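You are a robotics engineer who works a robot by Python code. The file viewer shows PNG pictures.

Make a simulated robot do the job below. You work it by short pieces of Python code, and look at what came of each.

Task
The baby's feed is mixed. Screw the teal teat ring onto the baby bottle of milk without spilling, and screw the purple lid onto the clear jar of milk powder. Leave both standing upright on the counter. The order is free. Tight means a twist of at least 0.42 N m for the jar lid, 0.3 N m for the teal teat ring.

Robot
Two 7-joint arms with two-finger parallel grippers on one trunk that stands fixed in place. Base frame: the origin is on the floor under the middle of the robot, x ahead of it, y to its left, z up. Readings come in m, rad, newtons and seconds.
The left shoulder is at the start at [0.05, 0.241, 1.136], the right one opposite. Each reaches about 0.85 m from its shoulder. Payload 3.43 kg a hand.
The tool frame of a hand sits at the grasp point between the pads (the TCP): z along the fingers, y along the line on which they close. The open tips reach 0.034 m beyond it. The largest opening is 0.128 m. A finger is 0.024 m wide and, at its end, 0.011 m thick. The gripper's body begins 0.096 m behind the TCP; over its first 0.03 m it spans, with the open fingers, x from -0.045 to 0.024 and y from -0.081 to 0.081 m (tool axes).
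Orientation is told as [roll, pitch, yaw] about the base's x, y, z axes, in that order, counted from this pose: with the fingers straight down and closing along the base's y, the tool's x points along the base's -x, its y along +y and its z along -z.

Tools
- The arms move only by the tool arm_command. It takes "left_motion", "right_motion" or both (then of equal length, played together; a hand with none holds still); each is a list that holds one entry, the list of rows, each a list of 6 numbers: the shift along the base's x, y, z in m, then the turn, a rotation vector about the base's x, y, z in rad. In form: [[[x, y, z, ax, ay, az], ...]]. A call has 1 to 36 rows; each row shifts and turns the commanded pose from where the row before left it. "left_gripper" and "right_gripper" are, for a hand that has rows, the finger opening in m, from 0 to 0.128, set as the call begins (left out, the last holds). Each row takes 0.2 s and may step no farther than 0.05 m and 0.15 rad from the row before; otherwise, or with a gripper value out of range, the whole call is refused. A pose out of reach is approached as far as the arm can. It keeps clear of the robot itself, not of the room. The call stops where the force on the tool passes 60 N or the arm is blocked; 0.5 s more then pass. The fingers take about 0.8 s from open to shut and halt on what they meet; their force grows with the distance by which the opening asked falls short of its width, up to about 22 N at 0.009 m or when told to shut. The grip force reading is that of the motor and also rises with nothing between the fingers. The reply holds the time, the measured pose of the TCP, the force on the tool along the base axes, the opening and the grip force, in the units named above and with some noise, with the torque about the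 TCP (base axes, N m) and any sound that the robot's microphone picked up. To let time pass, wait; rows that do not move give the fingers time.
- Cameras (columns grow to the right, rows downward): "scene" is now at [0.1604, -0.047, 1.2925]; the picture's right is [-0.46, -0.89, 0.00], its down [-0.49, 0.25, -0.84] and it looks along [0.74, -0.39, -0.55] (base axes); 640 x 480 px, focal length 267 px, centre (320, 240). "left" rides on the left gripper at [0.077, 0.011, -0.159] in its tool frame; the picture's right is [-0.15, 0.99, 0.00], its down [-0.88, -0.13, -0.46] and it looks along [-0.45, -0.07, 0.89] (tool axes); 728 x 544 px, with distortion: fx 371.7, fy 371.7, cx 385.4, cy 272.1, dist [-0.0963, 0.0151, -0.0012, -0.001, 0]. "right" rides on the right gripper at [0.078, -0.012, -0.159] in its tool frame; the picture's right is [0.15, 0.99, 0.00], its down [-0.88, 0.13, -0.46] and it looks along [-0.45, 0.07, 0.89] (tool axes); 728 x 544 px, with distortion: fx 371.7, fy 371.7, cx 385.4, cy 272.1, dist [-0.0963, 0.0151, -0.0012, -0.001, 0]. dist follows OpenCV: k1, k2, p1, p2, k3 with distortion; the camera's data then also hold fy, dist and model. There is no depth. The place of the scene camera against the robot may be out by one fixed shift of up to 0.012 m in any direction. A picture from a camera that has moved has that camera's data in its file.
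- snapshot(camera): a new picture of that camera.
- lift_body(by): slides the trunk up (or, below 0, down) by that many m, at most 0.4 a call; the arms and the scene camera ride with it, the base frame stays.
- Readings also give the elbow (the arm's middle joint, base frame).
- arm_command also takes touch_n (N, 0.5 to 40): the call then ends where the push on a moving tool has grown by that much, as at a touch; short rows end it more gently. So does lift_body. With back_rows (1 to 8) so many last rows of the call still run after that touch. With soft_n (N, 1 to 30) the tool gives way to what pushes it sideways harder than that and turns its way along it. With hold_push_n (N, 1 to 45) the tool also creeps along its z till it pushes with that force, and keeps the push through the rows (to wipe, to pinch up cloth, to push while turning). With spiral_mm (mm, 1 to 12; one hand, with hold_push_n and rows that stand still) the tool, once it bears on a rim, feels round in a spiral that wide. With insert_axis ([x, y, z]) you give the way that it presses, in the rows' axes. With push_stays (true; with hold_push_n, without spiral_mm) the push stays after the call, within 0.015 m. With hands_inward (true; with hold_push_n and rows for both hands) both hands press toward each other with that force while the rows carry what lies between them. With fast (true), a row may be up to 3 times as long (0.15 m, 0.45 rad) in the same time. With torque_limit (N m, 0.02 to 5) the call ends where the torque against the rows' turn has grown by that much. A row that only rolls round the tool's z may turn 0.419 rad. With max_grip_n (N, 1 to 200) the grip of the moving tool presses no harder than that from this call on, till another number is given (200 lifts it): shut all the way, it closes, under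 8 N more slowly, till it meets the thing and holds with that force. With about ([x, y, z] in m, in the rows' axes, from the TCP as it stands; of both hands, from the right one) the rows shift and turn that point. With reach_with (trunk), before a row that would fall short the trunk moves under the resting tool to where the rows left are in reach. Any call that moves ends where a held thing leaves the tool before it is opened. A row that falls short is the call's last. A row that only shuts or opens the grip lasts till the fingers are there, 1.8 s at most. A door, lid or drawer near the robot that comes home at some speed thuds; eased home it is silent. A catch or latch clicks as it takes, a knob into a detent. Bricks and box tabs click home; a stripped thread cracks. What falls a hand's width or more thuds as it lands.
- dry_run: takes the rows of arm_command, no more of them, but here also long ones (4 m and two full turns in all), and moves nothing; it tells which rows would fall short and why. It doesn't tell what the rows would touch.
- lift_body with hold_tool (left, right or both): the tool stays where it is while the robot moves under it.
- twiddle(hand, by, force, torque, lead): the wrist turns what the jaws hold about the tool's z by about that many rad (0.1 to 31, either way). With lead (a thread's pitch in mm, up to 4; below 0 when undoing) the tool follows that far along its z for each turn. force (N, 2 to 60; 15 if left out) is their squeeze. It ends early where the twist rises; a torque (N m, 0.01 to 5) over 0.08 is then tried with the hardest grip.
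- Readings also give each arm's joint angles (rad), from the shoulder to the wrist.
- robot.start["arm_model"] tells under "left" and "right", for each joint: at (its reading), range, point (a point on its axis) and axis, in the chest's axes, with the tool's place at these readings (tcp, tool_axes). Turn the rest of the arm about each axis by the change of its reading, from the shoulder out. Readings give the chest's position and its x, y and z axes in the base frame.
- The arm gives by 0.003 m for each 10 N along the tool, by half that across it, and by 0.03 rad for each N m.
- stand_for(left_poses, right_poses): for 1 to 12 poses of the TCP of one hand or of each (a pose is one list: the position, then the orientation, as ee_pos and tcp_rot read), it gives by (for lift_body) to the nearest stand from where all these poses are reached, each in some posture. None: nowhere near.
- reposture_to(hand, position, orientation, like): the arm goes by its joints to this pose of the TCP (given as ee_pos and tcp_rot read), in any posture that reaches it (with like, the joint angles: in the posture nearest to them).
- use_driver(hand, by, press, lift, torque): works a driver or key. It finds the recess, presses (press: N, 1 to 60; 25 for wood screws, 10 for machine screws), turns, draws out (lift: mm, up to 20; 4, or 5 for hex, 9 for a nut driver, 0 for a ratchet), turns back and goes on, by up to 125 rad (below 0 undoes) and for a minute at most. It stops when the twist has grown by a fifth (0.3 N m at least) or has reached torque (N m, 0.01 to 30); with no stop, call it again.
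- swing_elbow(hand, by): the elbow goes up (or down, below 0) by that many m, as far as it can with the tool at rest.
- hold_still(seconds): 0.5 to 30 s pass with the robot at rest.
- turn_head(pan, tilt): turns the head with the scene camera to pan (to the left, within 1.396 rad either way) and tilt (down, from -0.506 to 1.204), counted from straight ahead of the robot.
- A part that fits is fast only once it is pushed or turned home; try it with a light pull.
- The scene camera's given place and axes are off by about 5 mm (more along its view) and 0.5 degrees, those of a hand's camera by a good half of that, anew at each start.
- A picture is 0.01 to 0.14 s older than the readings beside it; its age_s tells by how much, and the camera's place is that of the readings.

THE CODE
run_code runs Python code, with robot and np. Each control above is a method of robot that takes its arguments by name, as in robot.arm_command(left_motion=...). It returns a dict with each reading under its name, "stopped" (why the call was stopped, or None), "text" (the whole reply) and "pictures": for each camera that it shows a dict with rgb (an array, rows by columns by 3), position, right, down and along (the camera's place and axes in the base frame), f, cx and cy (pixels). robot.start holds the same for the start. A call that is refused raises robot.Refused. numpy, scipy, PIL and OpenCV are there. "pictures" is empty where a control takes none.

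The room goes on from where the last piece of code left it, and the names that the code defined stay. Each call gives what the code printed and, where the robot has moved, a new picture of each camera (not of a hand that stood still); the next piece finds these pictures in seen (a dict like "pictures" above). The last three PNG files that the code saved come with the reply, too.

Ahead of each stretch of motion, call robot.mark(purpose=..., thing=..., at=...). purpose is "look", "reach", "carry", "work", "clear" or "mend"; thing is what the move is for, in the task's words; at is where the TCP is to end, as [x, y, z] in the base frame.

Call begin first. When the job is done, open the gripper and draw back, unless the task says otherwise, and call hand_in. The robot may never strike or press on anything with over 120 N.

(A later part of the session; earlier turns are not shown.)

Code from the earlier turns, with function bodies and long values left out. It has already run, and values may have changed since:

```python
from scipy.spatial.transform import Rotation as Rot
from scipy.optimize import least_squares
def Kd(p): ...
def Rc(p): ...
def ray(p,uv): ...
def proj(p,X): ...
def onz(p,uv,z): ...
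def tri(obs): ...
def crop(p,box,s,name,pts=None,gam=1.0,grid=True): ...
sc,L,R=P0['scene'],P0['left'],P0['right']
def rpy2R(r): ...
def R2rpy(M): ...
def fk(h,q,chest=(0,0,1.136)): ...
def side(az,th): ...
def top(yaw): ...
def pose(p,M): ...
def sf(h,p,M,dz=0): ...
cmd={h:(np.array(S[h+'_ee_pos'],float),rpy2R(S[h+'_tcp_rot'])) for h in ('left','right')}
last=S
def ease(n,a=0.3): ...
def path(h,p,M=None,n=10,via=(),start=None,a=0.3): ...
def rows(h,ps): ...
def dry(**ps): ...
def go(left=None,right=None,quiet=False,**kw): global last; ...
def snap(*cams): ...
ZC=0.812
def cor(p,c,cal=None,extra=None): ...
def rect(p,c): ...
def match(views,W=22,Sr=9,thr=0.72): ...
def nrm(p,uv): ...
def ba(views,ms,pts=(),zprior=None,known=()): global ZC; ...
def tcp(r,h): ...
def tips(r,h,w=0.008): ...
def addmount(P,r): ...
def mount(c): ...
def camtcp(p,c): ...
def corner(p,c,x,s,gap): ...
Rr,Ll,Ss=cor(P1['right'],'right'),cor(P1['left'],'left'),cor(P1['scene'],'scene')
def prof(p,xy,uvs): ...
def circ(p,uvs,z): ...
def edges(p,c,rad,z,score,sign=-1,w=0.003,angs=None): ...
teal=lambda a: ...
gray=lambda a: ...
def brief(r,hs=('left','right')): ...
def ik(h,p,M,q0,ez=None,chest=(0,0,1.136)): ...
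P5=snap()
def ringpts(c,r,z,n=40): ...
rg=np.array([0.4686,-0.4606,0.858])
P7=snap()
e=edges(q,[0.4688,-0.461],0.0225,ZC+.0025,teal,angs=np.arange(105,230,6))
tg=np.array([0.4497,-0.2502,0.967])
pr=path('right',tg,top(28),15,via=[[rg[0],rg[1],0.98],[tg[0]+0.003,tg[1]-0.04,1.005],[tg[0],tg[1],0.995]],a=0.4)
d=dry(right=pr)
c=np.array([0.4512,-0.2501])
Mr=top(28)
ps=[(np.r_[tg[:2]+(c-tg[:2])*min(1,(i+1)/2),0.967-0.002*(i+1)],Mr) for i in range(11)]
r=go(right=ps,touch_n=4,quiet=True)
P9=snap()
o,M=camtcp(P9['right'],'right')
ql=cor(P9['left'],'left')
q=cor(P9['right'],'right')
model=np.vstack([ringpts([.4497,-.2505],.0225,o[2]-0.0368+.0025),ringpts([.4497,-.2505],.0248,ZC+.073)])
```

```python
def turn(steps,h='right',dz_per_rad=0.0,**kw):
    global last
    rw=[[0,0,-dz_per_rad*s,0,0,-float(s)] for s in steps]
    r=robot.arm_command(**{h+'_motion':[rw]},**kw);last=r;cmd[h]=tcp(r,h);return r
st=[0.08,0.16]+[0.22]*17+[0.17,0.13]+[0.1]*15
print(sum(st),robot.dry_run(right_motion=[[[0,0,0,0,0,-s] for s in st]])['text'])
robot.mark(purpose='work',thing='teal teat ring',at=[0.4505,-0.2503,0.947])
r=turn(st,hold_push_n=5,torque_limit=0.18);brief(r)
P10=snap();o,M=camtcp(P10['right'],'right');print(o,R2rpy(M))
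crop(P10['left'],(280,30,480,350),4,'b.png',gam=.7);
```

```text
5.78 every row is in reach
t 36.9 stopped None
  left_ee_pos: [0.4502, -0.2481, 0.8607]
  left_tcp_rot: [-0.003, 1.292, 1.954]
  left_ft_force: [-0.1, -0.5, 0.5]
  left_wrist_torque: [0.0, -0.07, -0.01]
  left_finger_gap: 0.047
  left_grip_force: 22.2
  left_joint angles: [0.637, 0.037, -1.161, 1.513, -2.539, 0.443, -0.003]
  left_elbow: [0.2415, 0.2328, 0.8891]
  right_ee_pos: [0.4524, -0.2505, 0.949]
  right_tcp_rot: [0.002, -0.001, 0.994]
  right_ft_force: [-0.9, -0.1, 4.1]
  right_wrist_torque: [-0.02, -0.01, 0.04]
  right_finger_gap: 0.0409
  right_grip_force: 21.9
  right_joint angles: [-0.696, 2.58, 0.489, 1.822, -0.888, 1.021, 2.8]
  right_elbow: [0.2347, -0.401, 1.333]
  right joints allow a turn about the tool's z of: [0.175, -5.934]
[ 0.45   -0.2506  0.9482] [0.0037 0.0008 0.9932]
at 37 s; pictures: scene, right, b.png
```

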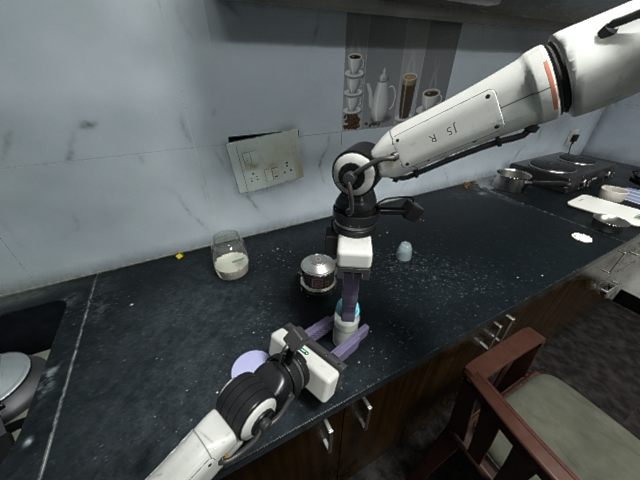

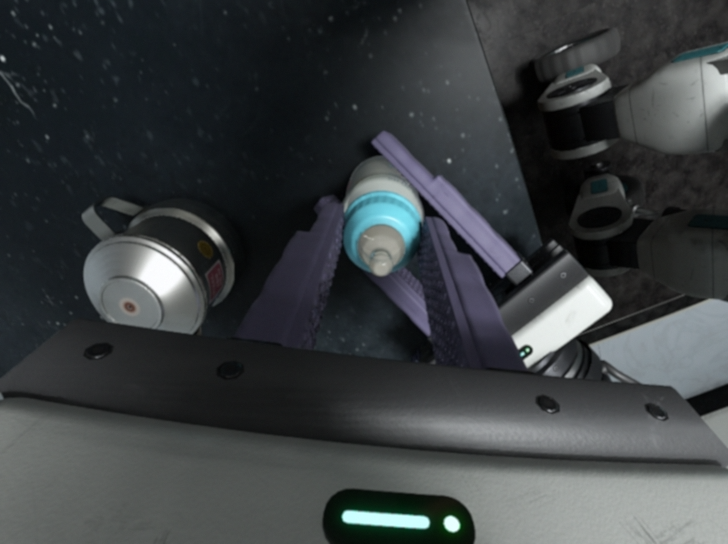

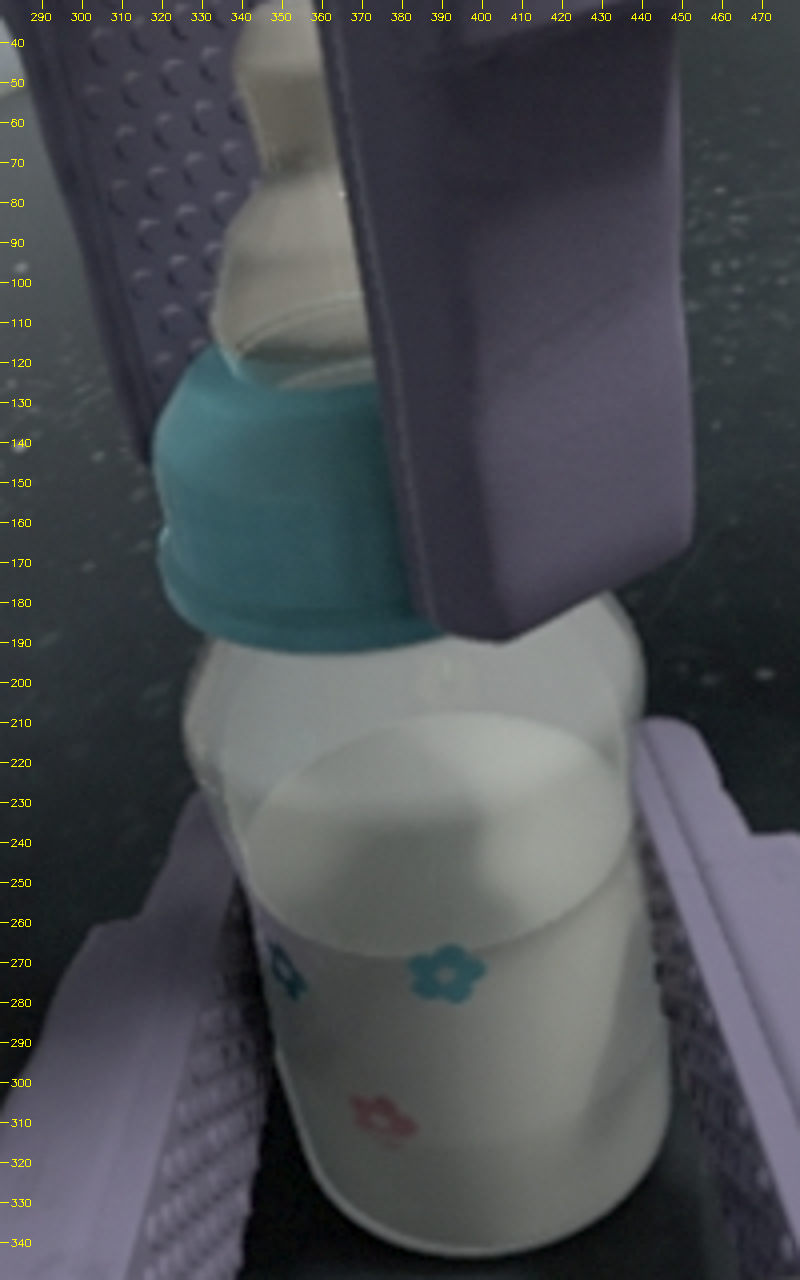

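```python
bk=[0,0,-0.15,-0.3]+[-0.4]*6+[-0.3,-0.15]
rw=[[0,0,(0.0005 if i in(2,3) else 0),0,0,-s] for i,s in enumerate(bk)]
r=robot.arm_command(right_motion=[[[0,0,0,0,0,-s] for s in bk]],right_gripper=0.057);brief(r,['right'])
P=snap('right');o,M=camtcp(P['right'],'right');print(o)
q=cor(P['right'],'right');yaw=np.degrees(R2rpy(M)[2]);e=edges(q,o[:2],0.0225,0.9115+.0025,lambda a:a[...,2]-a[...,0],angs=np.arange(120,245,6)+yaw);cc=circ(q,e,0.914);print(cc)
crop(q,(300,130,470,300),6,'a.png',pts=e);
if np.linalg.norm(cc[0][:2]-o[:2])<0.002:
    r=turn([0],right_gripper=0.0);brief(r,['right'])
    r=turn([0.06]+[0.11]*30,hold_push_n=4,torque_limit=0.18);brief(r)
    P11=snap();o,M=camtcp(P11['right'],'right');print(o,R2rpy(M))
    crop(P11['left'],(280,30,480,350),4,'b.png',gam=.7);
```

```text
t 40.5 stopped None
  right_ee_pos: [0.4521, -0.2523, 0.9467]
  right_tcp_rot: [0.0, -0.006, -1.993]
  right_ft_force: [0.4, -0.8, 0.0]
  right_wrist_torque: [-0.02, -0.02, 0.0]
  right_finger_gap: 0.0567
  right_grip_force: 0.0
  right_joint angles: [-0.969, 2.337, 0.916, 1.824, -1.215, 1.302, -0.314]
  right_elbow: [0.2445, -0.4524, 1.2596]
  right joints allow a turn about the tool's z of: [3.491, -2.618]
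[ 0.4521 -0.2524  0.9443]
(array([ 0.4527, -0.249 ,  0.0207]), 0.00011861831043201779)
at 40 s; pictures: scene, right, a.png
```

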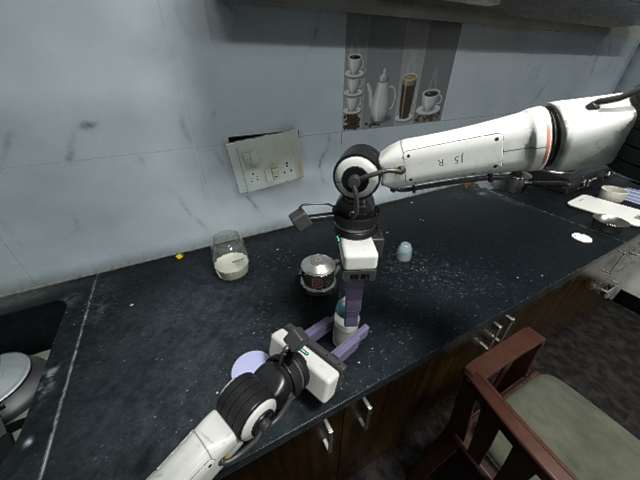

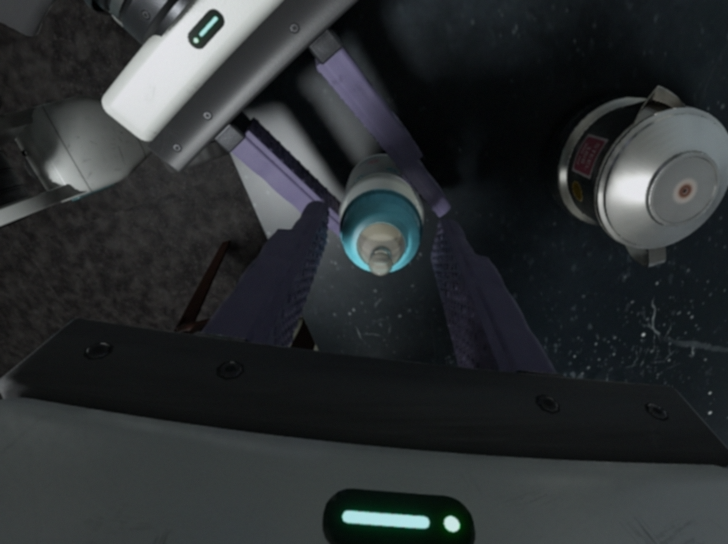

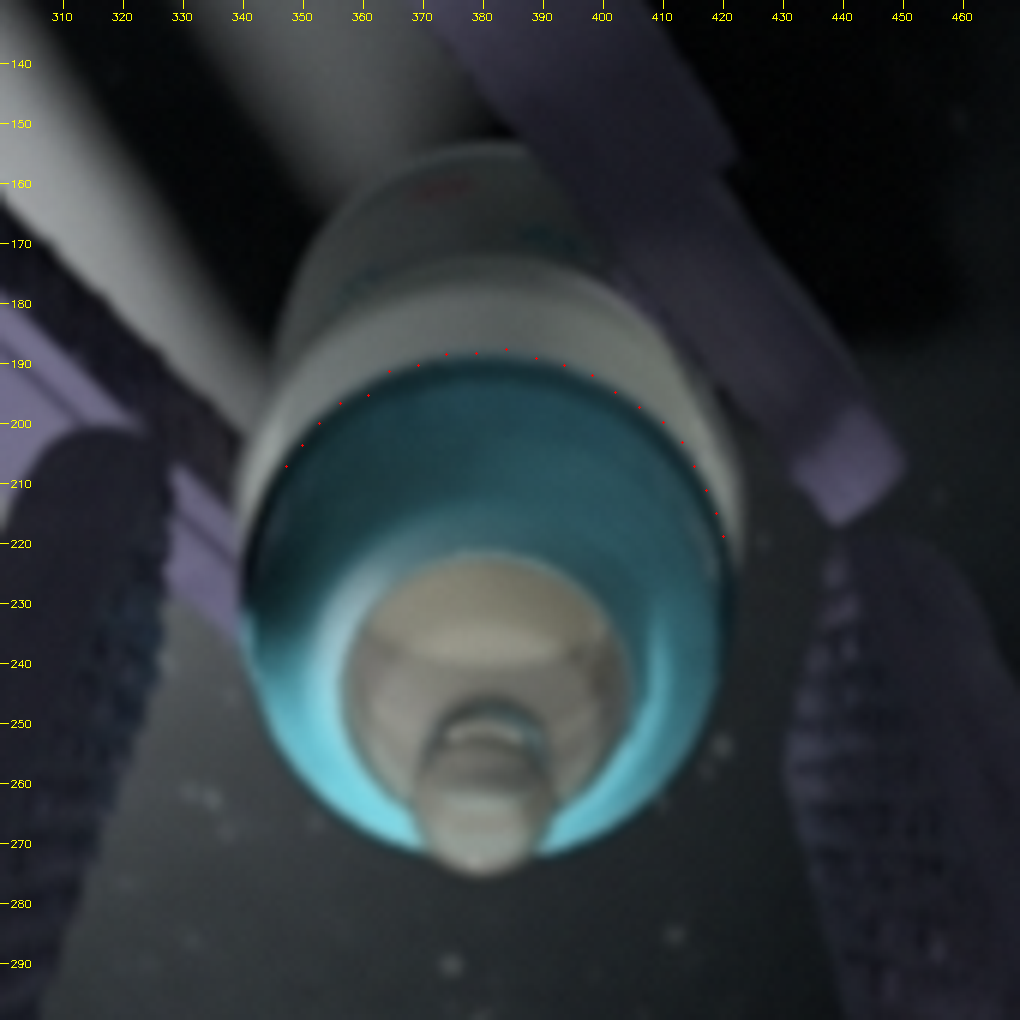

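```python
r=robot.arm_command(right_motion=[[[0.0005,0.0014,0.0008,0,0,0],[0]*6,[0]*6,[0]*6]],right_gripper=0.0);brief(r,['right'])
if r['right_grip_force']>18:
    r=turn([0.06]+[0.11]*29,hold_push_n=4,torque_limit=0.18);brief(r)
    P11=snap();o,M=camtcp(P11['right'],'right');print(o,R2rpy(M))
    crop(P11['left'],(280,30,480,350),4,'b.png',gam=.7);
```

```text
t 41.7 stopped None
  right_ee_pos: [0.4529, -0.2481, 0.947]
  right_tcp_rot: [-0.002, -0.006, -1.993]
  right_ft_force: [0.1, -0.2, -0.5]
  right_mean force: [0.1, 0.04, 0.0]
  right_wrist_torque: [-0.03, -0.04, 0.0]
  right_finger_gap: 0.0416
  right_grip_force: 22.3
  right_joint angles: [-0.969, 2.346, 0.92, 1.82, -1.21, 1.304, -0.312]
  right_elbow: [0.245, -0.4532, 1.2583]
  right joints allow a turn about the tool's z of: [3.491, -2.618]
t 45.8 stopped stopped in row 18 (right hand): the torque grew by the amount asked; the commanded pose is now the measured one
  left_ee_pos: [0.45, -0.2462, 0.8594]
  left_tcp_rot: [-0.007, 1.291, 1.951]
  left_ft_force: [-1.4, 0.3, 0.4]
  left_wrist_torque: [-0.02, 0.0, 0.17]
  left_finger_gap: 0.0465
  left_grip_force: 21.8
  left_joint angles: [0.632, 0.037, -1.159, 1.515, -2.545, 0.443, -0.003]
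  left_elbow: [0.2408, 0.2344, 0.8905]
  right_ee_pos: [0.4519, -0.2492, 0.946]
  right_tcp_rot: [0.003, 0.005, 2.547]
  right_ft_force: [0.3, 1.0, 0.2]
  right_wrist_torque: [0.1, 0.02, -0.2]
  right_finger_gap: 0.0416
  right_grip_force: 21.4
  right_joint angles: [-0.782, 2.482, 0.634, 1.827, -1.031, 1.115, 1.342]
  right_elbow: [0.237, -0.4198, 1.3065]
  right joints allow a turn about the tool's z of: [1.745, -4.363]
  stopped in row 18 (right hand): the torque grew by the amount asked; the commanded pose is now the measured one
[ 0.4511 -0.2495  0.9452] [0.0023 0.003  2.5447]
at 46 s; pictures: scene, right, b.png
```

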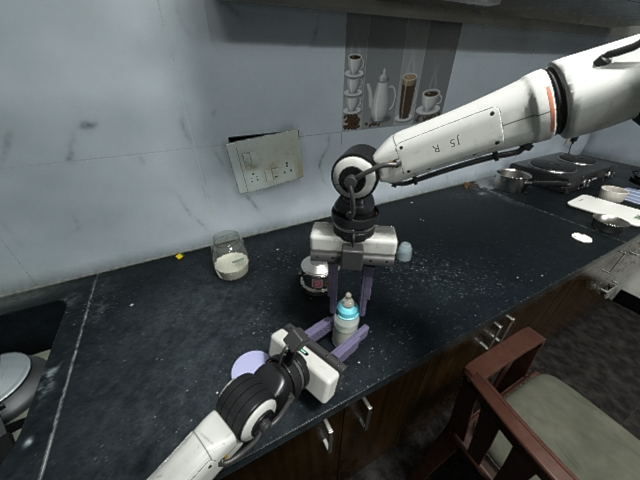

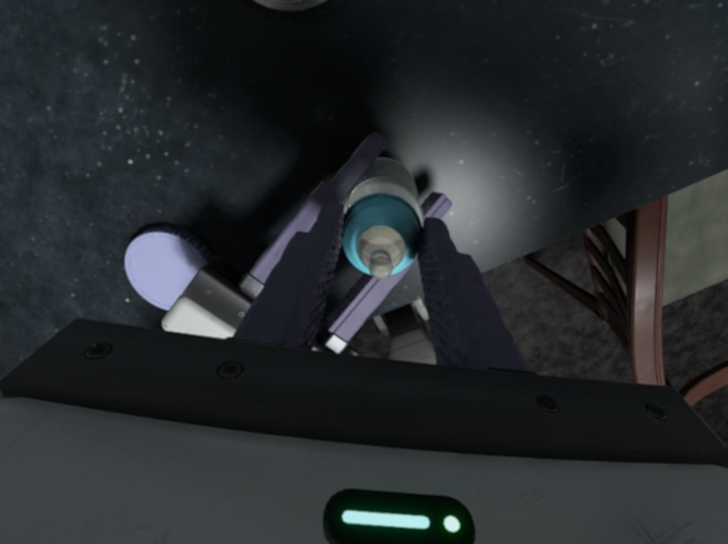

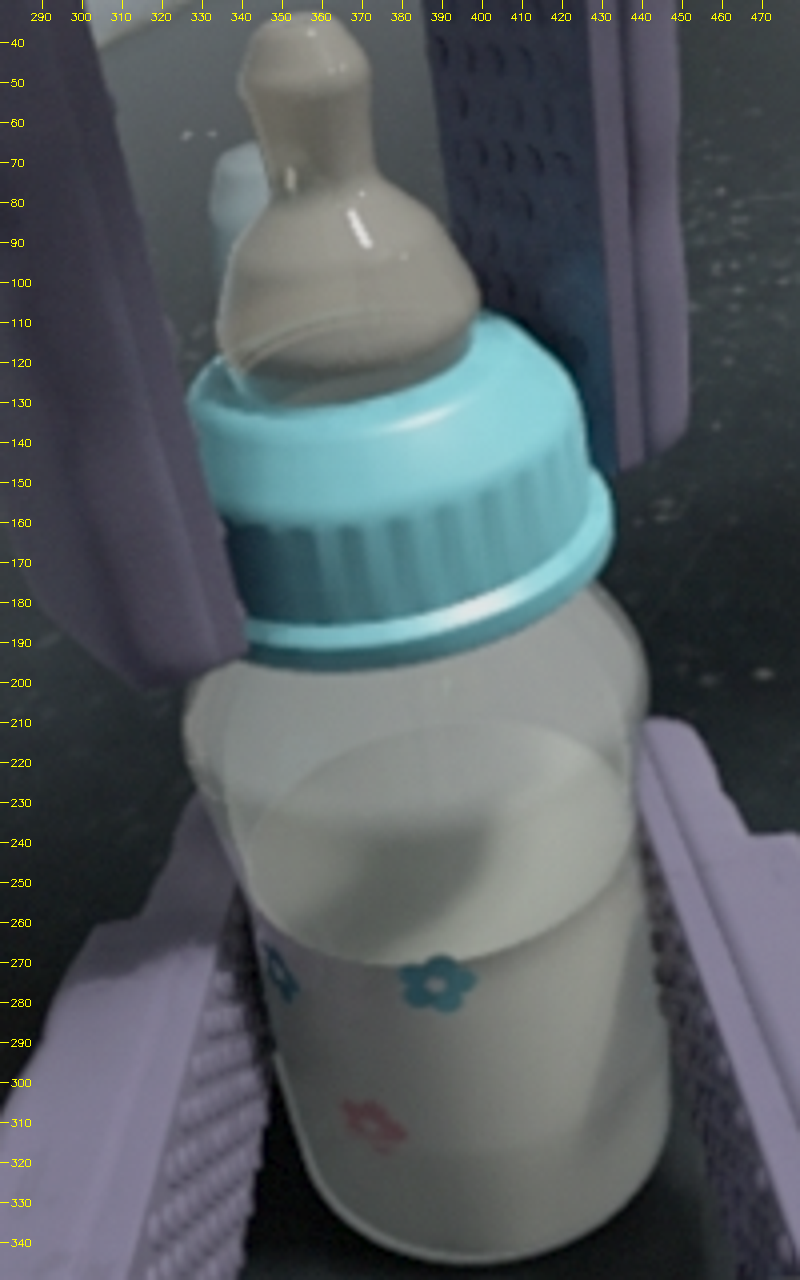

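```python
def tq(r): print('yaw',r['right_tcp_rot'][2],'T right',r['right_wrist_torque'],'left',r['left_wrist_torque'],'F',r['right_ft_force'],r['stopped'],[l for l in r['text'].split('\n') if 'sound' in l or 'heard' in l])
r=turn([0.025]*4,torque_limit=0.68);tq(r)
P=snap('left');crop(P['left'],(280,30,480,350),4,'b.png',gam=.7);
```

```text
yaw 2.458 T right [0.0, 0.11, 0.23] left [-0.02, 0.0, -0.2] F [-1.3, 0.2, 0.1] None []
at 47 s; pictures: scene, right, b.png
```

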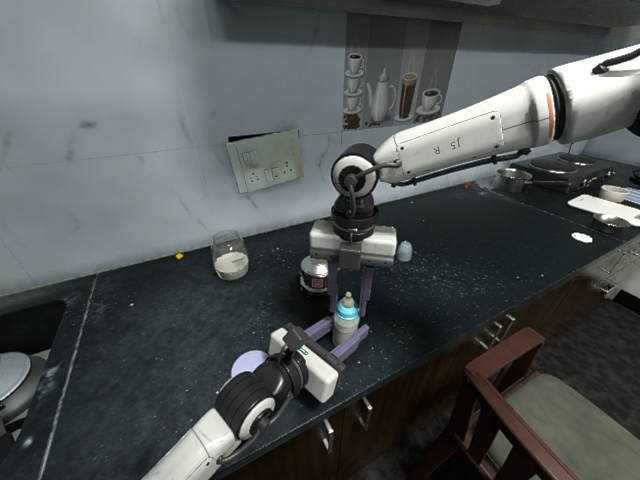

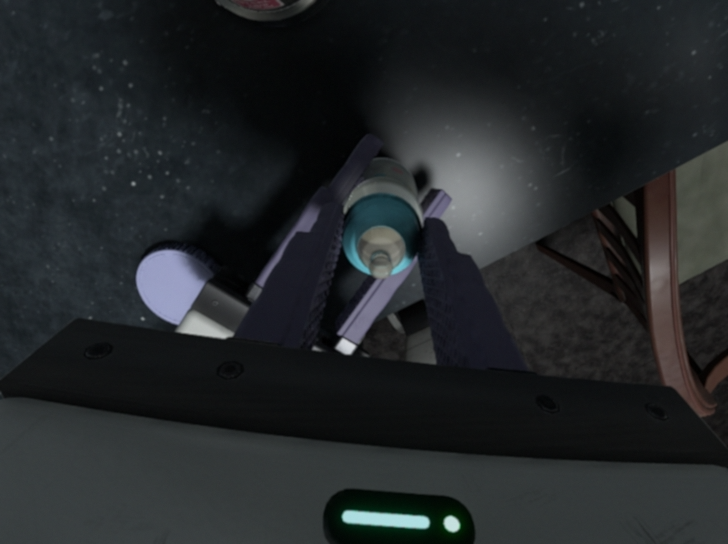

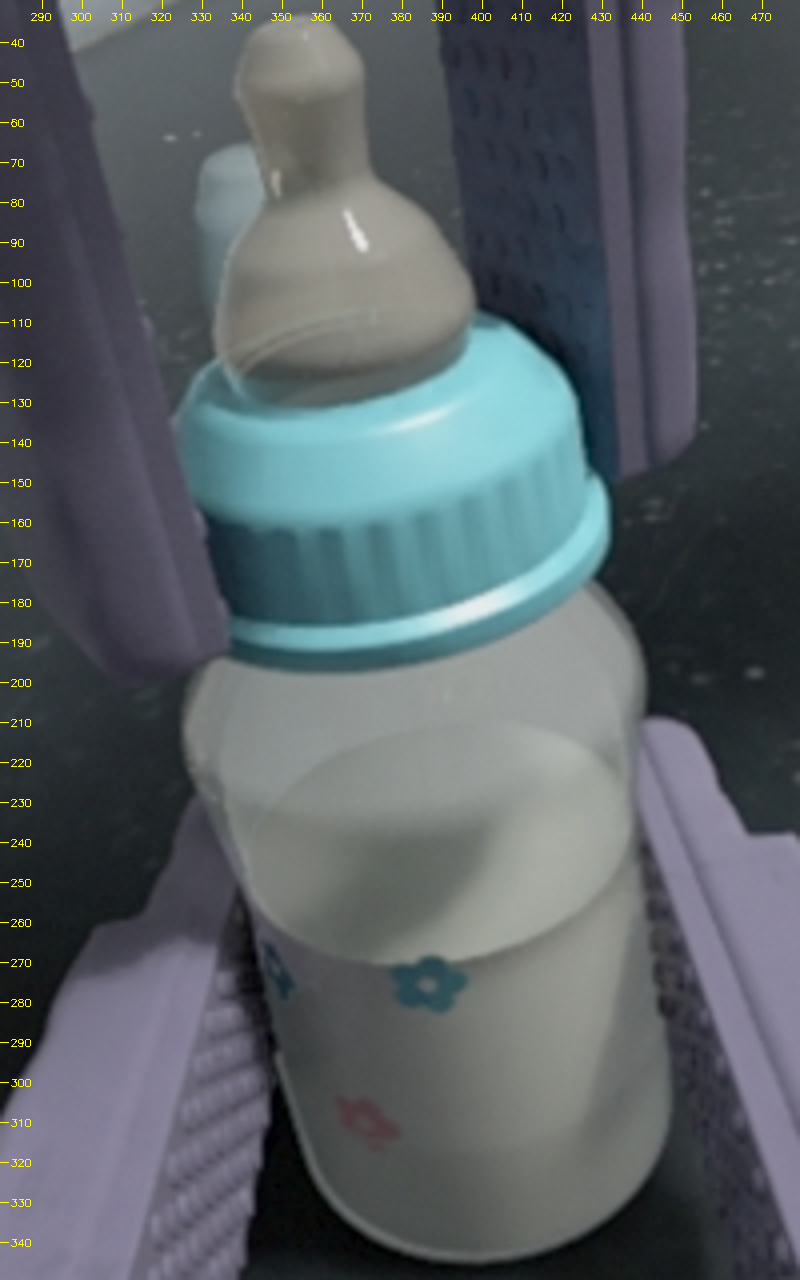

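```python
r=turn([0.03]*8,torque_limit=0.26);tq(r)
P=snap('left');crop(P['left'],(280,30,480,350),4,'b.png',gam=.7);
```

```text
yaw 2.223 T right [-0.03, 0.02, 0.47] left [-0.03, 0.02, -0.47] F [-0.4, -0.1, -0.1] None []
at 49 s; pictures: scene, right, b.png
```

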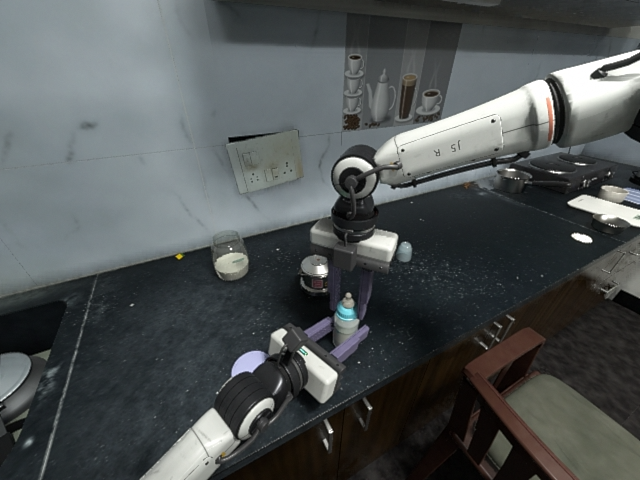

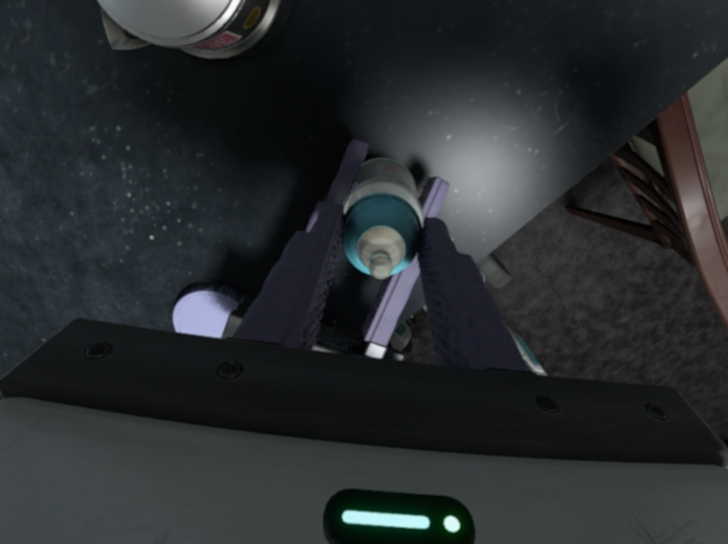

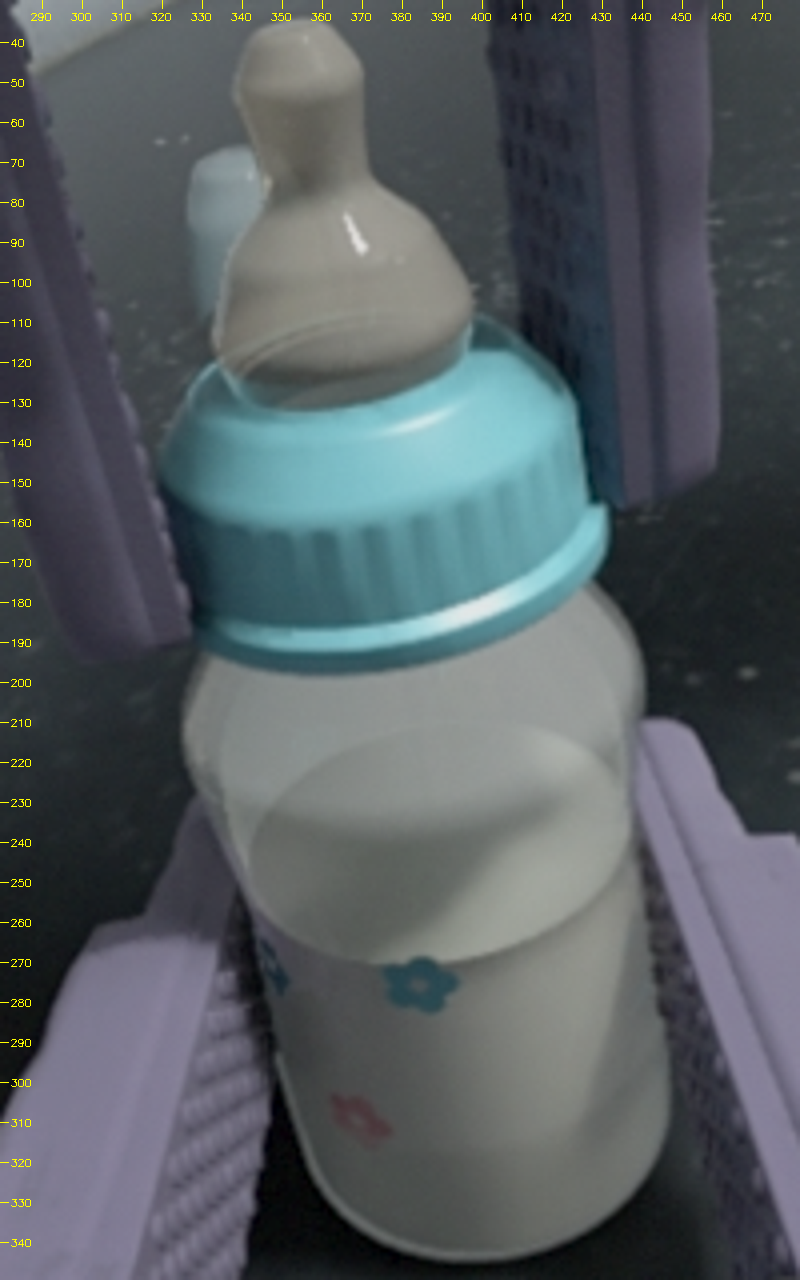

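```python
print(last['text'])
acc=[robot.snapshot(camera='scene')['pictures']['scene'] for i in range(4)]
sj=dict(acc[0]);sj['rgb']=np.mean([a['rgb'] for a in acc],0).astype(np.uint8);sj=cor(sj,'scene')
print('base',circ(Ss,[(217,273.5),(220,277),(225,279.3),(231,279.6),(238,278),(244,274.3),(247.3,269.5)],ZC+0.003))
print('powder',[circ(Ss,[(214,265),(219,271),(230,272),(241,268),(248,259),(243,253),(234,251.3),(224,253.5),(216,258.5)],ZC+h) for h in (0.025,0.03,0.035)])
jc=circ(Ss,[(217,273.5),(220,277),(225,279.3),(231,279.6),(238,278),(244,274.3),(247.3,269.5)],ZC+0.003)[0]
print(prof(Ss,jc[:2],[(214,267),(248.3,260),(212.3,258),(246.3,249),(210.5,248),(242.7,239),(212.2,238),(237.5,233)]))
print([onz(Ss,(225,235.8),ZC+h) for h in (0.09,0.1,0.11,0.12)])
crop(Ll,(0,140,120,320),6,'a.png',gam=.7,pts=proj(Ll,ringpts(jc,jc[2],ZC+.003)))
crop(sj,(200,220,270,290),14,'c.png')
q=cor(P5['right'],'right');lav=lambda a:a[...,2]
e=edges(q,[0.468,-0.061],0.037,ZC+.013,lav,angs=np.arange(-70,100,6));print('lid',circ(q,e,ZC+.013))
q2=cor(L,'left');e2=edges(q2,[0.468,-0.061],0.037,ZC+.013,lav,w=0.005);print('lid',circ(q2,e2,ZC+.013))
for h in (0.011,0.013,0.015,0.017): print(h,circ(q,e,ZC+h)[0],circ(q2,e2,ZC+h)[0])
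crop(q,(550,140,670,250),8,'b.png',pts=e);
```

```text
clock: 49.4
left_ee_pos: [0.449, -0.2478, 0.8601]
left_tcp_rot: [-0.011, 1.291, 1.931]
left_ft_force: [-0.7, -0.6, 0.8]
left_wrist_torque: [-0.03, 0.02, -0.47]
left_finger_gap: 0.046
left_grip_force: 19.9
left_joint angles: [0.658, 0.049, -1.183, 1.508, -2.498, 0.426, -0.019]
left_elbow: [0.2441, 0.2373, 0.9013]
right_ee_pos: [0.4514, -0.2495, 0.9459]
right_tcp_rot: [0.007, 0.006, 2.223]
right_ft_force: [-0.4, -0.1, -0.1]
right_wrist_torque: [-0.03, 0.02, 0.47]
right_finger_gap: 0.0416
right_grip_force: 22.0
right_joint angles: [-0.827, 2.442, 0.705, 1.826, -1.086, 1.168, 1.695]
right_elbow: [0.2429, -0.431, 1.2929]
right joints allow a turn about the tool's z of: [1.396, -4.712]
trunk travel left (down, up): [-0.309, 0.092]
chest position: [0.0002, -0.0006, 1.1377]
chest axes: [[1.0, 0.0, 0.0001], [0.0, 1.0, 0.0], [-0.0001, 0.0, 1.0]]
head pan, tilt: [-0.48, 0.581]
base (array([ 0.7836, -0.0914,  0.0405]), 0.00036299086026737176)
powder [(array([ 0.7953, -0.0927,  0.0464]), 0.00016467257653988987), (array([ 0.7883, -0.0921,  0.0459]), 0.00016343220548305226), (array([ 0.7814, -0.0916,  0.0454]), 0.00016218923549964764)]
[[ 44.3  29.4]
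 [-46.   26.4]
 [ 42.4  58.7]
 [-46.   63.8]
 [ 40.3  89.8]
 [-41.6  96.8]
 [ 30.4 117. ]
 [-31.7 117. ]]
[array([ 0.8262, -0.0952,  0.9107]), array([ 0.8093, -0.0938,  0.9207]), array([ 0.7923, -0.0924,  0.9307]), array([ 0.7753, -0.0911,  0.9407])]
lid (array([ 0.4681, -0.0599,  0.0379]), 0.00013262553801230564)
lid (array([ 0.4694, -0.0621,  0.0379]), 0.0003148053377932114)
0.011 [ 0.4687 -0.0586  0.0381] [ 0.4704 -0.0624  0.038 ]
0.013 [ 0.4681 -0.0599  0.0379] [ 0.4694 -0.0621  0.0379]
0.015 [ 0.4675 -0.0611  0.0376] [ 0.4684 -0.0618  0.0377]
0.017 [ 0.4669 -0.0624  0.0374] [ 0.4674 -0.0615  0.0376]
at 49 s; pictures: a.png, c.png, b.png
```

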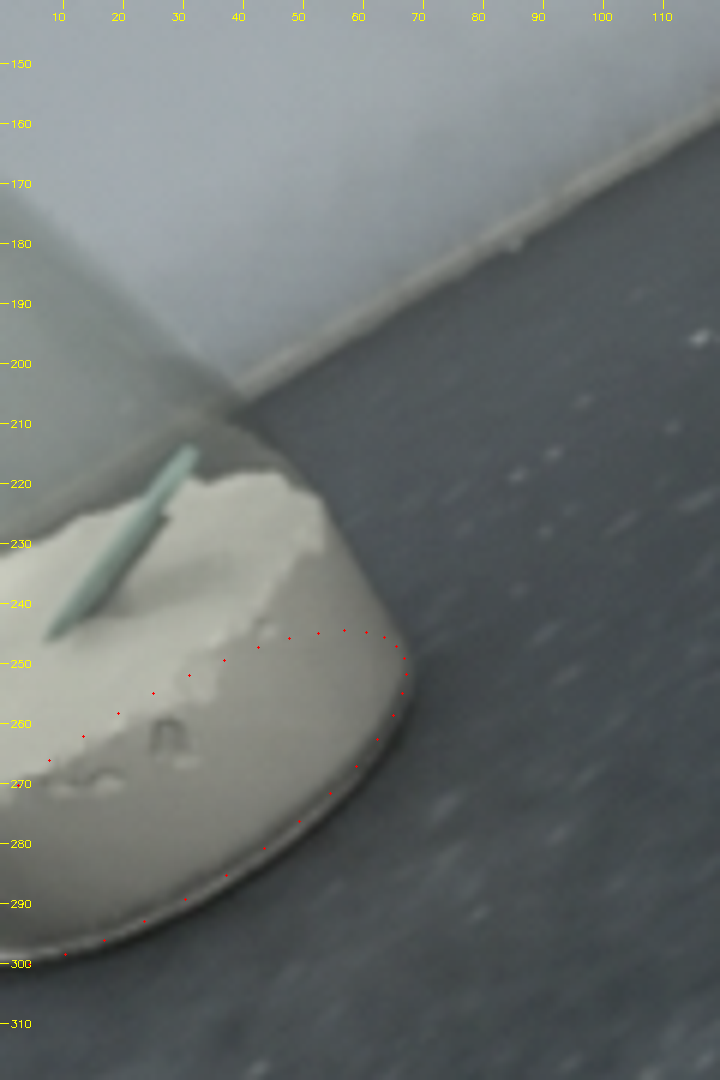

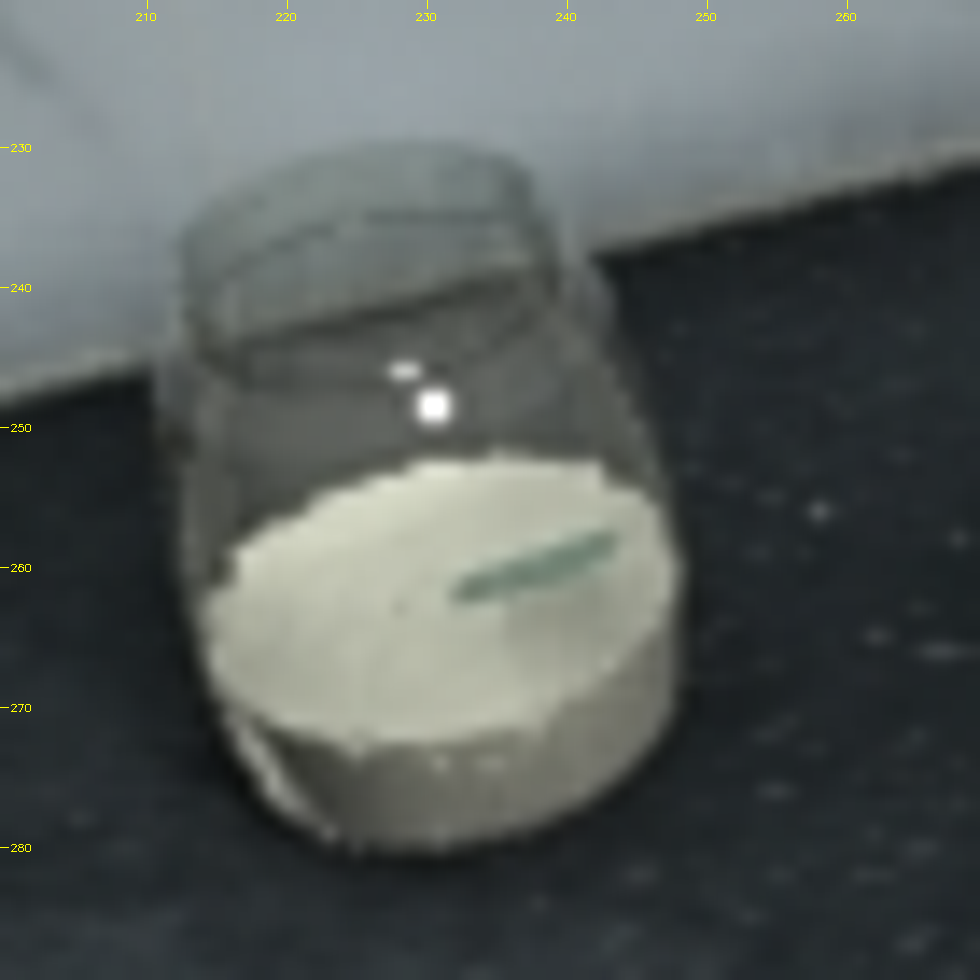

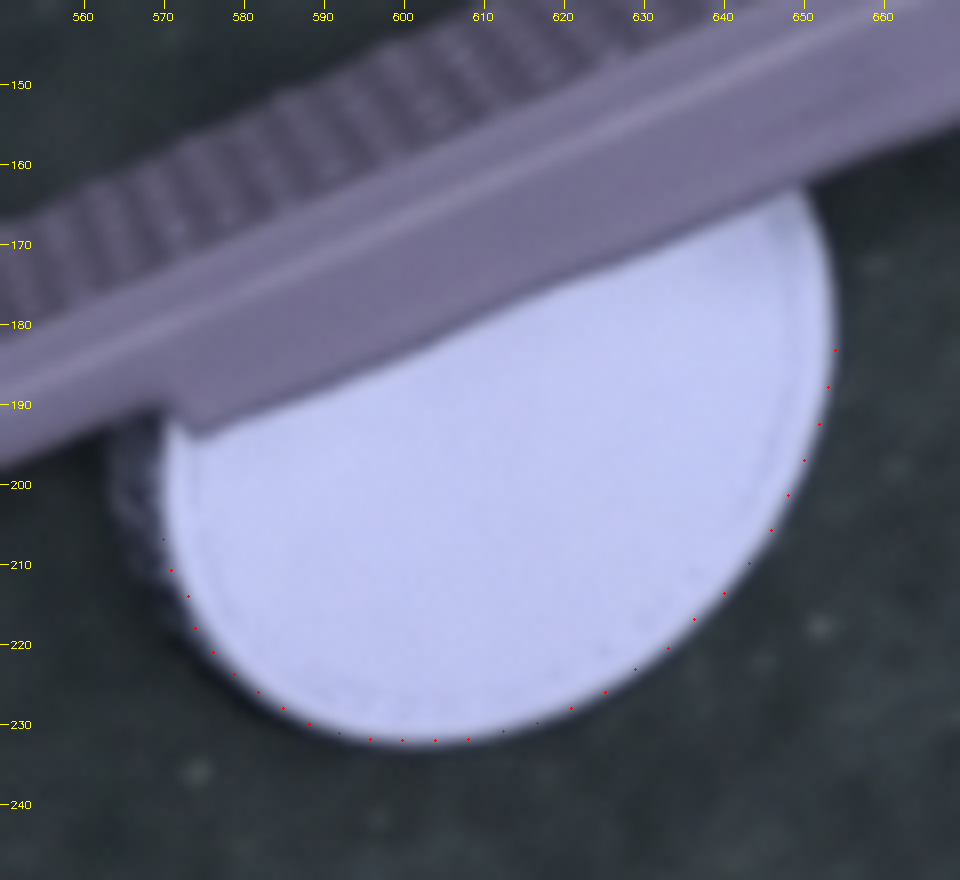

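```python
JC=np.array([0.784,-0.0918])
def postures(h,p,M,dz,ezs):
    ch=(0,0,1.136+dz);w=p-0.236*M[:,2];q4=np.array([1.0,0.1,-1.2,1.0])
    print(' dist',round(np.linalg.norm(w-[0.05,0.241,1.136+dz]),4))
    for ez in ezs:
        s=least_squares(lambda q:np.r_[fk(h,np.r_[q,0,0,0],ch)[2][5]-w,0.05*(fk(h,np.r_[q,0,0,0],ch)[2][3][2]-ez)],q4);q4=s.x
        t=least_squares(lambda q:Rot.from_matrix(fk(h,np.r_[q4,q],ch)[1]@M.T).as_rotvec(),[-2,0.4,0]).x
        wr=lambda a:(a+np.pi)%(2*np.pi)-np.pi
        print('  ',q4.round(2),wr(t).round(2),wr(t*[1,-1,1]+[np.pi,0,np.pi]).round(2),fk(h,np.r_[q4,t],ch)[2][3].round(3))
for dz in (-0.06,-0.1):
  for az in (-25,-38):
    M=side(az,14);print(dz,az,'jar');postures('left',np.r_[JC,0.875]-0.008*M[:,2],M,dz,(0.92,0.96,1.0,1.04))
  for az,pp in ((-40,[0.68,-0.01,0.89]),(-55,[0.56,-0.05,0.875]),(-70,[0.56,-0.05,0.875]),(-30,[0.56,-0.05,0.875])):
    M=side(az,14);print(dz,az,pp);postures('left',np.array(pp),M,dz,(0.85,0.92,1.0,1.08))
```

```text
-0.06 -25 jar
 dist 0.5866
   [ 0.94 -0.35 -0.24  0.7 ] [-3.1   0.36 -0.04] [ 0.04 -0.36  3.1 ] [0.295 0.131 0.92 ]
   [ 1.16 -0.09 -1.16  0.7 ] [-3.12  0.34  0.99] [ 0.02 -0.34 -2.15] [0.334 0.194 0.96 ]
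   [ 1.33 -0.06 -1.63  0.7 ] [-3.14  0.34  1.52] [ 0.   -0.34 -1.62] [0.349 0.201 1.   ]
   [ 1.48 -0.11 -2.08  0.7 ] [3.12 0.34 2.03] [-0.02 -0.34 -1.11] [0.354 0.189 1.04 ]
-0.06 -38 jar
 dist 0.5957
   [ 1.02 -0.28 -0.17  0.58] [-2.32  0.45 -0.86] [ 0.83 -0.45  2.28] [0.313 0.151 0.937]
   [ 1.15 -0.09 -0.97  0.58] [-1.83  0.23 -0.51] [ 1.31 -0.23  2.63] [0.335 0.198 0.96 ]
   [ 1.32 -0.03 -1.59  0.58] [-0.93  0.04 -0.77] [ 2.21 -0.04  2.37] [0.35  0.211 1.   ]
   [ 1.49 -0.09 -2.19  0.58] [-1.49 -0.16  0.39] [ 1.65  0.16 -2.75] [0.355 0.198 1.04 ]
-0.06 -40 [0.68, -0.01, 0.89]
 dist 0.4838
   [ 0.69  0.16 -0.56  1.45] [-2.43  0.64 -0.21] [ 0.72 -0.64  2.94] [0.259 0.281 0.85 ]
   [ 0.97  0.42 -1.07  1.45] [-2.53  0.4   0.4 ] [ 0.61 -0.4  -2.74] [0.295 0.351 0.92 ]
   [ 1.3   0.49 -1.58  1.45] [-3.04  0.28  1.3 ] [ 0.1  -0.28 -1.84] [0.322 0.37  1.   ]
   [ 1.62  0.42 -2.07  1.45] [2.63 0.35 2.3 ] [-0.51 -0.35 -0.84] [0.34  0.351 1.08 ]
-0.06 -55 [0.56, -0.05, 0.875]
 dist 0.4181
   [ 0.63  0.41 -0.81  1.77] [-2.24  0.58 -0.15] [ 0.91 -0.58  2.99] [0.233 0.351 0.85 ]
   [ 0.93  0.57 -1.22  1.77] [-2.44  0.34  0.36] [ 0.7  -0.34 -2.78] [0.271 0.393 0.92 ]
   [ 1.29  0.61 -1.67  1.77] [3.03 0.23 1.45] [-0.11 -0.23 -1.69] [0.304 0.403 1.   ]
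   [ 1.62  0.52 -2.11  1.77] [-0.77 -0.38 -0.75] [2.37 0.38 2.4 ] [0.328 0.379 1.08 ]
-0.06 -70 [0.56, -0.05, 0.875]
 dist 0.4613
   [ 0.66  0.33 -0.65  1.56] [-1.67  0.81 -0.79] [ 1.47 -0.81  2.35] [0.244 0.33  0.85 ]
   [ 0.94  0.54 -1.12  1.56] [-1.29  0.47 -0.84] [ 1.85 -0.47  2.3 ] [0.277 0.385 0.92 ]
   [ 1.29  0.6  -1.62  1.56] [-0.41  0.22 -1.45] [ 2.74 -0.22  1.69] [0.306 0.4   1.   ]
   [ 1.62  0.51 -2.12  1.56] [-2.14 -0.33  0.55] [ 1.    0.33 -2.59] [0.329 0.378 1.08 ]
-0.06 -30 [0.56, -0.05, 0.875]
 dist 0.386
   [ 0.68  0.34 -1.06  1.91] [3.02 0.88 0.88] [-0.12 -0.88 -2.26] [0.244 0.329 0.85 ]
   [ 0.99  0.45 -1.4   1.91] [2.98 0.92 1.28] [-0.16 -0.92 -1.86] [0.292 0.357 0.92 ]
   [ 1.32  0.44 -1.77  1.91] [2.97 0.97 1.66] [-0.17 -0.97 -1.48] [0.329 0.356 1.   ]
   [ 1.62  0.33 -2.11  1.91] [2.99 1.02 2.02] [-0.15 -1.02 -1.12] [0.349 0.326 1.08 ]
-0.1 -25 jar
 dist 0.5783
   [ 1.15 -0.09 -0.99  0.79] [-3.    0.44  0.72] [ 0.14 -0.44 -2.42] [0.335 0.195 0.92 ]
   [ 1.31 -0.03 -1.41  0.79] [-2.97  0.41  1.16] [ 0.17 -0.41 -1.98] [0.35  0.212 0.96 ]
   [ 1.47 -0.04 -1.79  0.79] [-2.97  0.38  1.57] [ 0.17 -0.38 -1.57] [0.357 0.211 1.   ]
   [ 1.62 -0.11 -2.2   0.79] [-3.01  0.35  2.05] [ 0.13 -0.35 -1.09] [0.357 0.193 1.04 ]
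-0.1 -38 jar
 dist 0.5874
   [ 1.14 -0.08 -0.8   0.69] [-2.15  0.36 -0.32] [ 0.99 -0.36  2.82] [0.335 0.201 0.92 ]
   [ 1.31  0.01 -1.35  0.69] [-1.92  0.18  0.01] [ 1.22 -0.18 -3.13] [0.351 0.224 0.96 ]
   [ 1.47  0.01 -1.81  0.69] [-2.38  0.02  0.93] [ 0.76 -0.02 -2.21] [0.358 0.223 1.   ]
   [ 1.63 -0.08 -2.32  0.69] [-1.24 -0.16  0.3 ] [ 1.91  0.16 -2.84] [0.358 0.202 1.04 ]
-0.1 -40 [0.68, -0.01, 0.89]
 dist 0.4747
   [ 0.86  0.3  -0.76  1.49] [-2.43  0.62  0.08] [ 0.71 -0.62 -3.07] [0.286 0.32  0.85 ]
   [ 1.13  0.47 -1.2   1.49] [-2.54  0.43  0.57] [ 0.61 -0.43 -2.57] [0.31  0.365 0.92 ]
   [ 1.45  0.51 -1.68  1.49] [-2.96  0.3   1.36] [ 0.18 -0.3  -1.78] [0.328 0.375 1.   ]
   [ 1.76  0.41 -2.15  1.49] [2.71 0.35 2.34] [-0.43 -0.35 -0.8 ] [0.338 0.349 1.08 ]
-0.1 -55 [0.56, -0.05, 0.875]
 dist 0.406
   [ 0.81  0.49 -0.94  1.82] [-2.28  0.56  0.09] [ 0.86 -0.56 -3.06] [0.261 0.373 0.85 ]
   [ 1.1   0.61 -1.32  1.82] [-2.48  0.36  0.55] [ 0.66 -0.36 -2.59] [0.288 0.403 0.92 ]
   [ 1.45  0.62 -1.75  1.82] [3.11 0.26 1.5 ] [-0.03 -0.26 -1.64] [0.311 0.406 1.   ]
   [ 1.77  0.51 -2.16  1.82] [2.45 0.38 2.43] [-0.69 -0.38 -0.71] [0.325 0.378 1.08 ]
-0.1 -70 [0.56, -0.05, 0.875]
 dist 0.4504
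   [ 0.82  0.44 -0.82  1.62] [-1.59  0.7  -0.65] [ 1.55 -0.7   2.49] [0.268 0.36  0.85 ]
   [ 1.1   0.59 -1.24  1.62] [-1.24  0.41 -0.74] [ 1.9  -0.41  2.4 ] [0.292 0.398 0.92 ]
   [ 1.45  0.62 -1.73  1.62] [-0.26  0.2  -1.47] [ 2.88 -0.2   1.67] [0.312 0.404 1.   ]
   [ 1.77  0.5  -2.2   1.62] [-2.04 -0.34  0.57] [ 1.1   0.34 -2.57] [0.326 0.376 1.08 ]
-0.1 -30 [0.56, -0.05, 0.875]
 dist 0.373
   [ 0.86  0.39 -1.15  1.96] [3.11 0.97 0.98] [-0.03 -0.97 -2.16] [0.278 0.341 0.85 ]
   [ 1.15  0.46 -1.46  1.96] [3.1  0.99 1.32] [-0.04 -0.99 -1.82] [0.312 0.361 0.92 ]
   [ 1.46  0.44 -1.8   1.96] [3.1  1.   1.67] [-0.05 -1.   -1.47] [0.336 0.356 1.   ]
   [ 1.75  0.33 -2.12  1.96] [3.1  1.01 2.03] [-0.04 -1.01 -1.11] [0.346 0.326 1.08 ]
at 49 s; pictures: none, as the robot has not moved
```

```python
def ypath(p,dyaw,n,via=(),a=0.3,h='right',start=None):
    st=start or cmd[h];ps=path(h,p,None,n,via,start=st,a=a);e=ease(n,a)
    return [(x,Rot.from_rotvec([0,0,dyaw*k]).as_matrix()@st[1]) for (x,_),k in zip(ps,e)]
p0=np.array([0.4514,-0.2495,0.9459]);cmd['right']=(p0,top(np.degrees(2.207)))
up=p0+[0,0,0.072]
robot.mark(purpose='clear',thing='teal teat ring',at=up.tolist())
r=go(right=[cmd['right']]*3+ypath(up,0.78,7),right_gripper=0.1,quiet=True);brief(r)
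MJ=side(-42,14);jg=np.r_[JC,0.872]-0.006*MJ[:,2];jpre=jg-0.10*MJ[:,2]
pl=[cmd['left']]*3+path('left',jpre,MJ,23,via=[[0.405,-0.14,0.885],[0.38,-0.04,0.905],[0.56,-0.0,0.905]])
pr=ypath(np.array([0.4675,-0.0616,up[2]]),4.05,26,via=[])
# the right hand lets the left pass first
e=np.r_[np.zeros(10),ease(16)]
pr=[(up+(pr[-1][0]-up)*k,M) for (x,M),k in zip(pr,e)]
def cloud(p,M,g):
    P=[[x,s*(g/2+t),z] for s in(-1,1) for t in (0,.013) for x in(-.012,.012) for z in np.linspace(-.096,.034,8)]
    P+=[[x,y,z] for x in(-.045,.024) for y in np.linspace(-.081,.081,7) for z in(-.096,-.145)]
    P+=[[x,y,z] for x in(.06,.115) for y in(-.035,.035) for z in(-.15,-.2)]
    P+=[[.05*np.cos(a),.05*np.sin(a),z] for a in np.arange(8)*.785 for z in(-.19,-.24,-.28)]
    return p+np.array(P)@M.T
from scipy.spatial.distance import cdist
def cyl(X,c,r,zt): return np.maximum(np.linalg.norm(X[:,:2]-c,axis=1)-r,X[:,2]-zt).min()
print(np.array([[cdist(cloud(*a,.125),cloud(*b,.1)).min(),cyl(cloud(*a,.125),[.45,-.25],.026,.96),cyl(cloud(*a,.125),[.615,-.272],.075,.91),cyl(cloud(*a,.125),JC,.046,.94),cloud(*a,.125)[:,2].min()-ZC] for a,b in zip(pl,pr)]).min(0))
dry(left=pl,right=pr);
```

```text
t 52.4 stopped None
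  left_ee_pos: [0.4505, -0.2473, 0.8589]
  left_tcp_rot: [-0.012, 1.289, 1.94]
  left_ft_force: [1.2, -0.4, 0.8]
  left_wrist_torque: [0.06, -0.05, 0.01]
  left_finger_gap: 0.046
  left_grip_force: 20.2
  left_joint angles: [0.641, 0.042, -1.166, 1.515, -2.531, 0.442, -0.009]
  left_elbow: [0.2391, 0.2371, 0.8931]
  right_ee_pos: [0.4522, -0.2499, 1.0172]
  right_tcp_rot: [0.004, 0.009, 2.997]
  right_ft_force: [0.7, 0.5, -0.9]
  right_wrist_torque: [0.0, 0.0, 0.03]
  right_finger_gap: 0.1
  right_grip_force: 0.1
  right_joint angles: [-0.766, 2.389, 0.86, 1.772, -1.047, 1.386, 0.909]
  right_elbow: [0.2231, -0.4424, 1.3001]
  right joints allow a turn about the tool's z of: [2.094, -4.014]
[0.0537 0.0344 0.0087 0.0456 0.0174]
left max step 0.025732297664801767 0.02527681230778971
right max step 0.015038463558523233 0.19903051266787014
right hand would fall short: row 20, 21, 22, 23, 24, 25, 26 (row 20: joint 1, 2 at its end (1 is at the shoulder); short by 0.015 m and 0.175 rad; another posture of the arm reaches the last pose; with reach_with the robot looks for a place from which the rows are in reach)
at 52 s; pictures: scene, right
```

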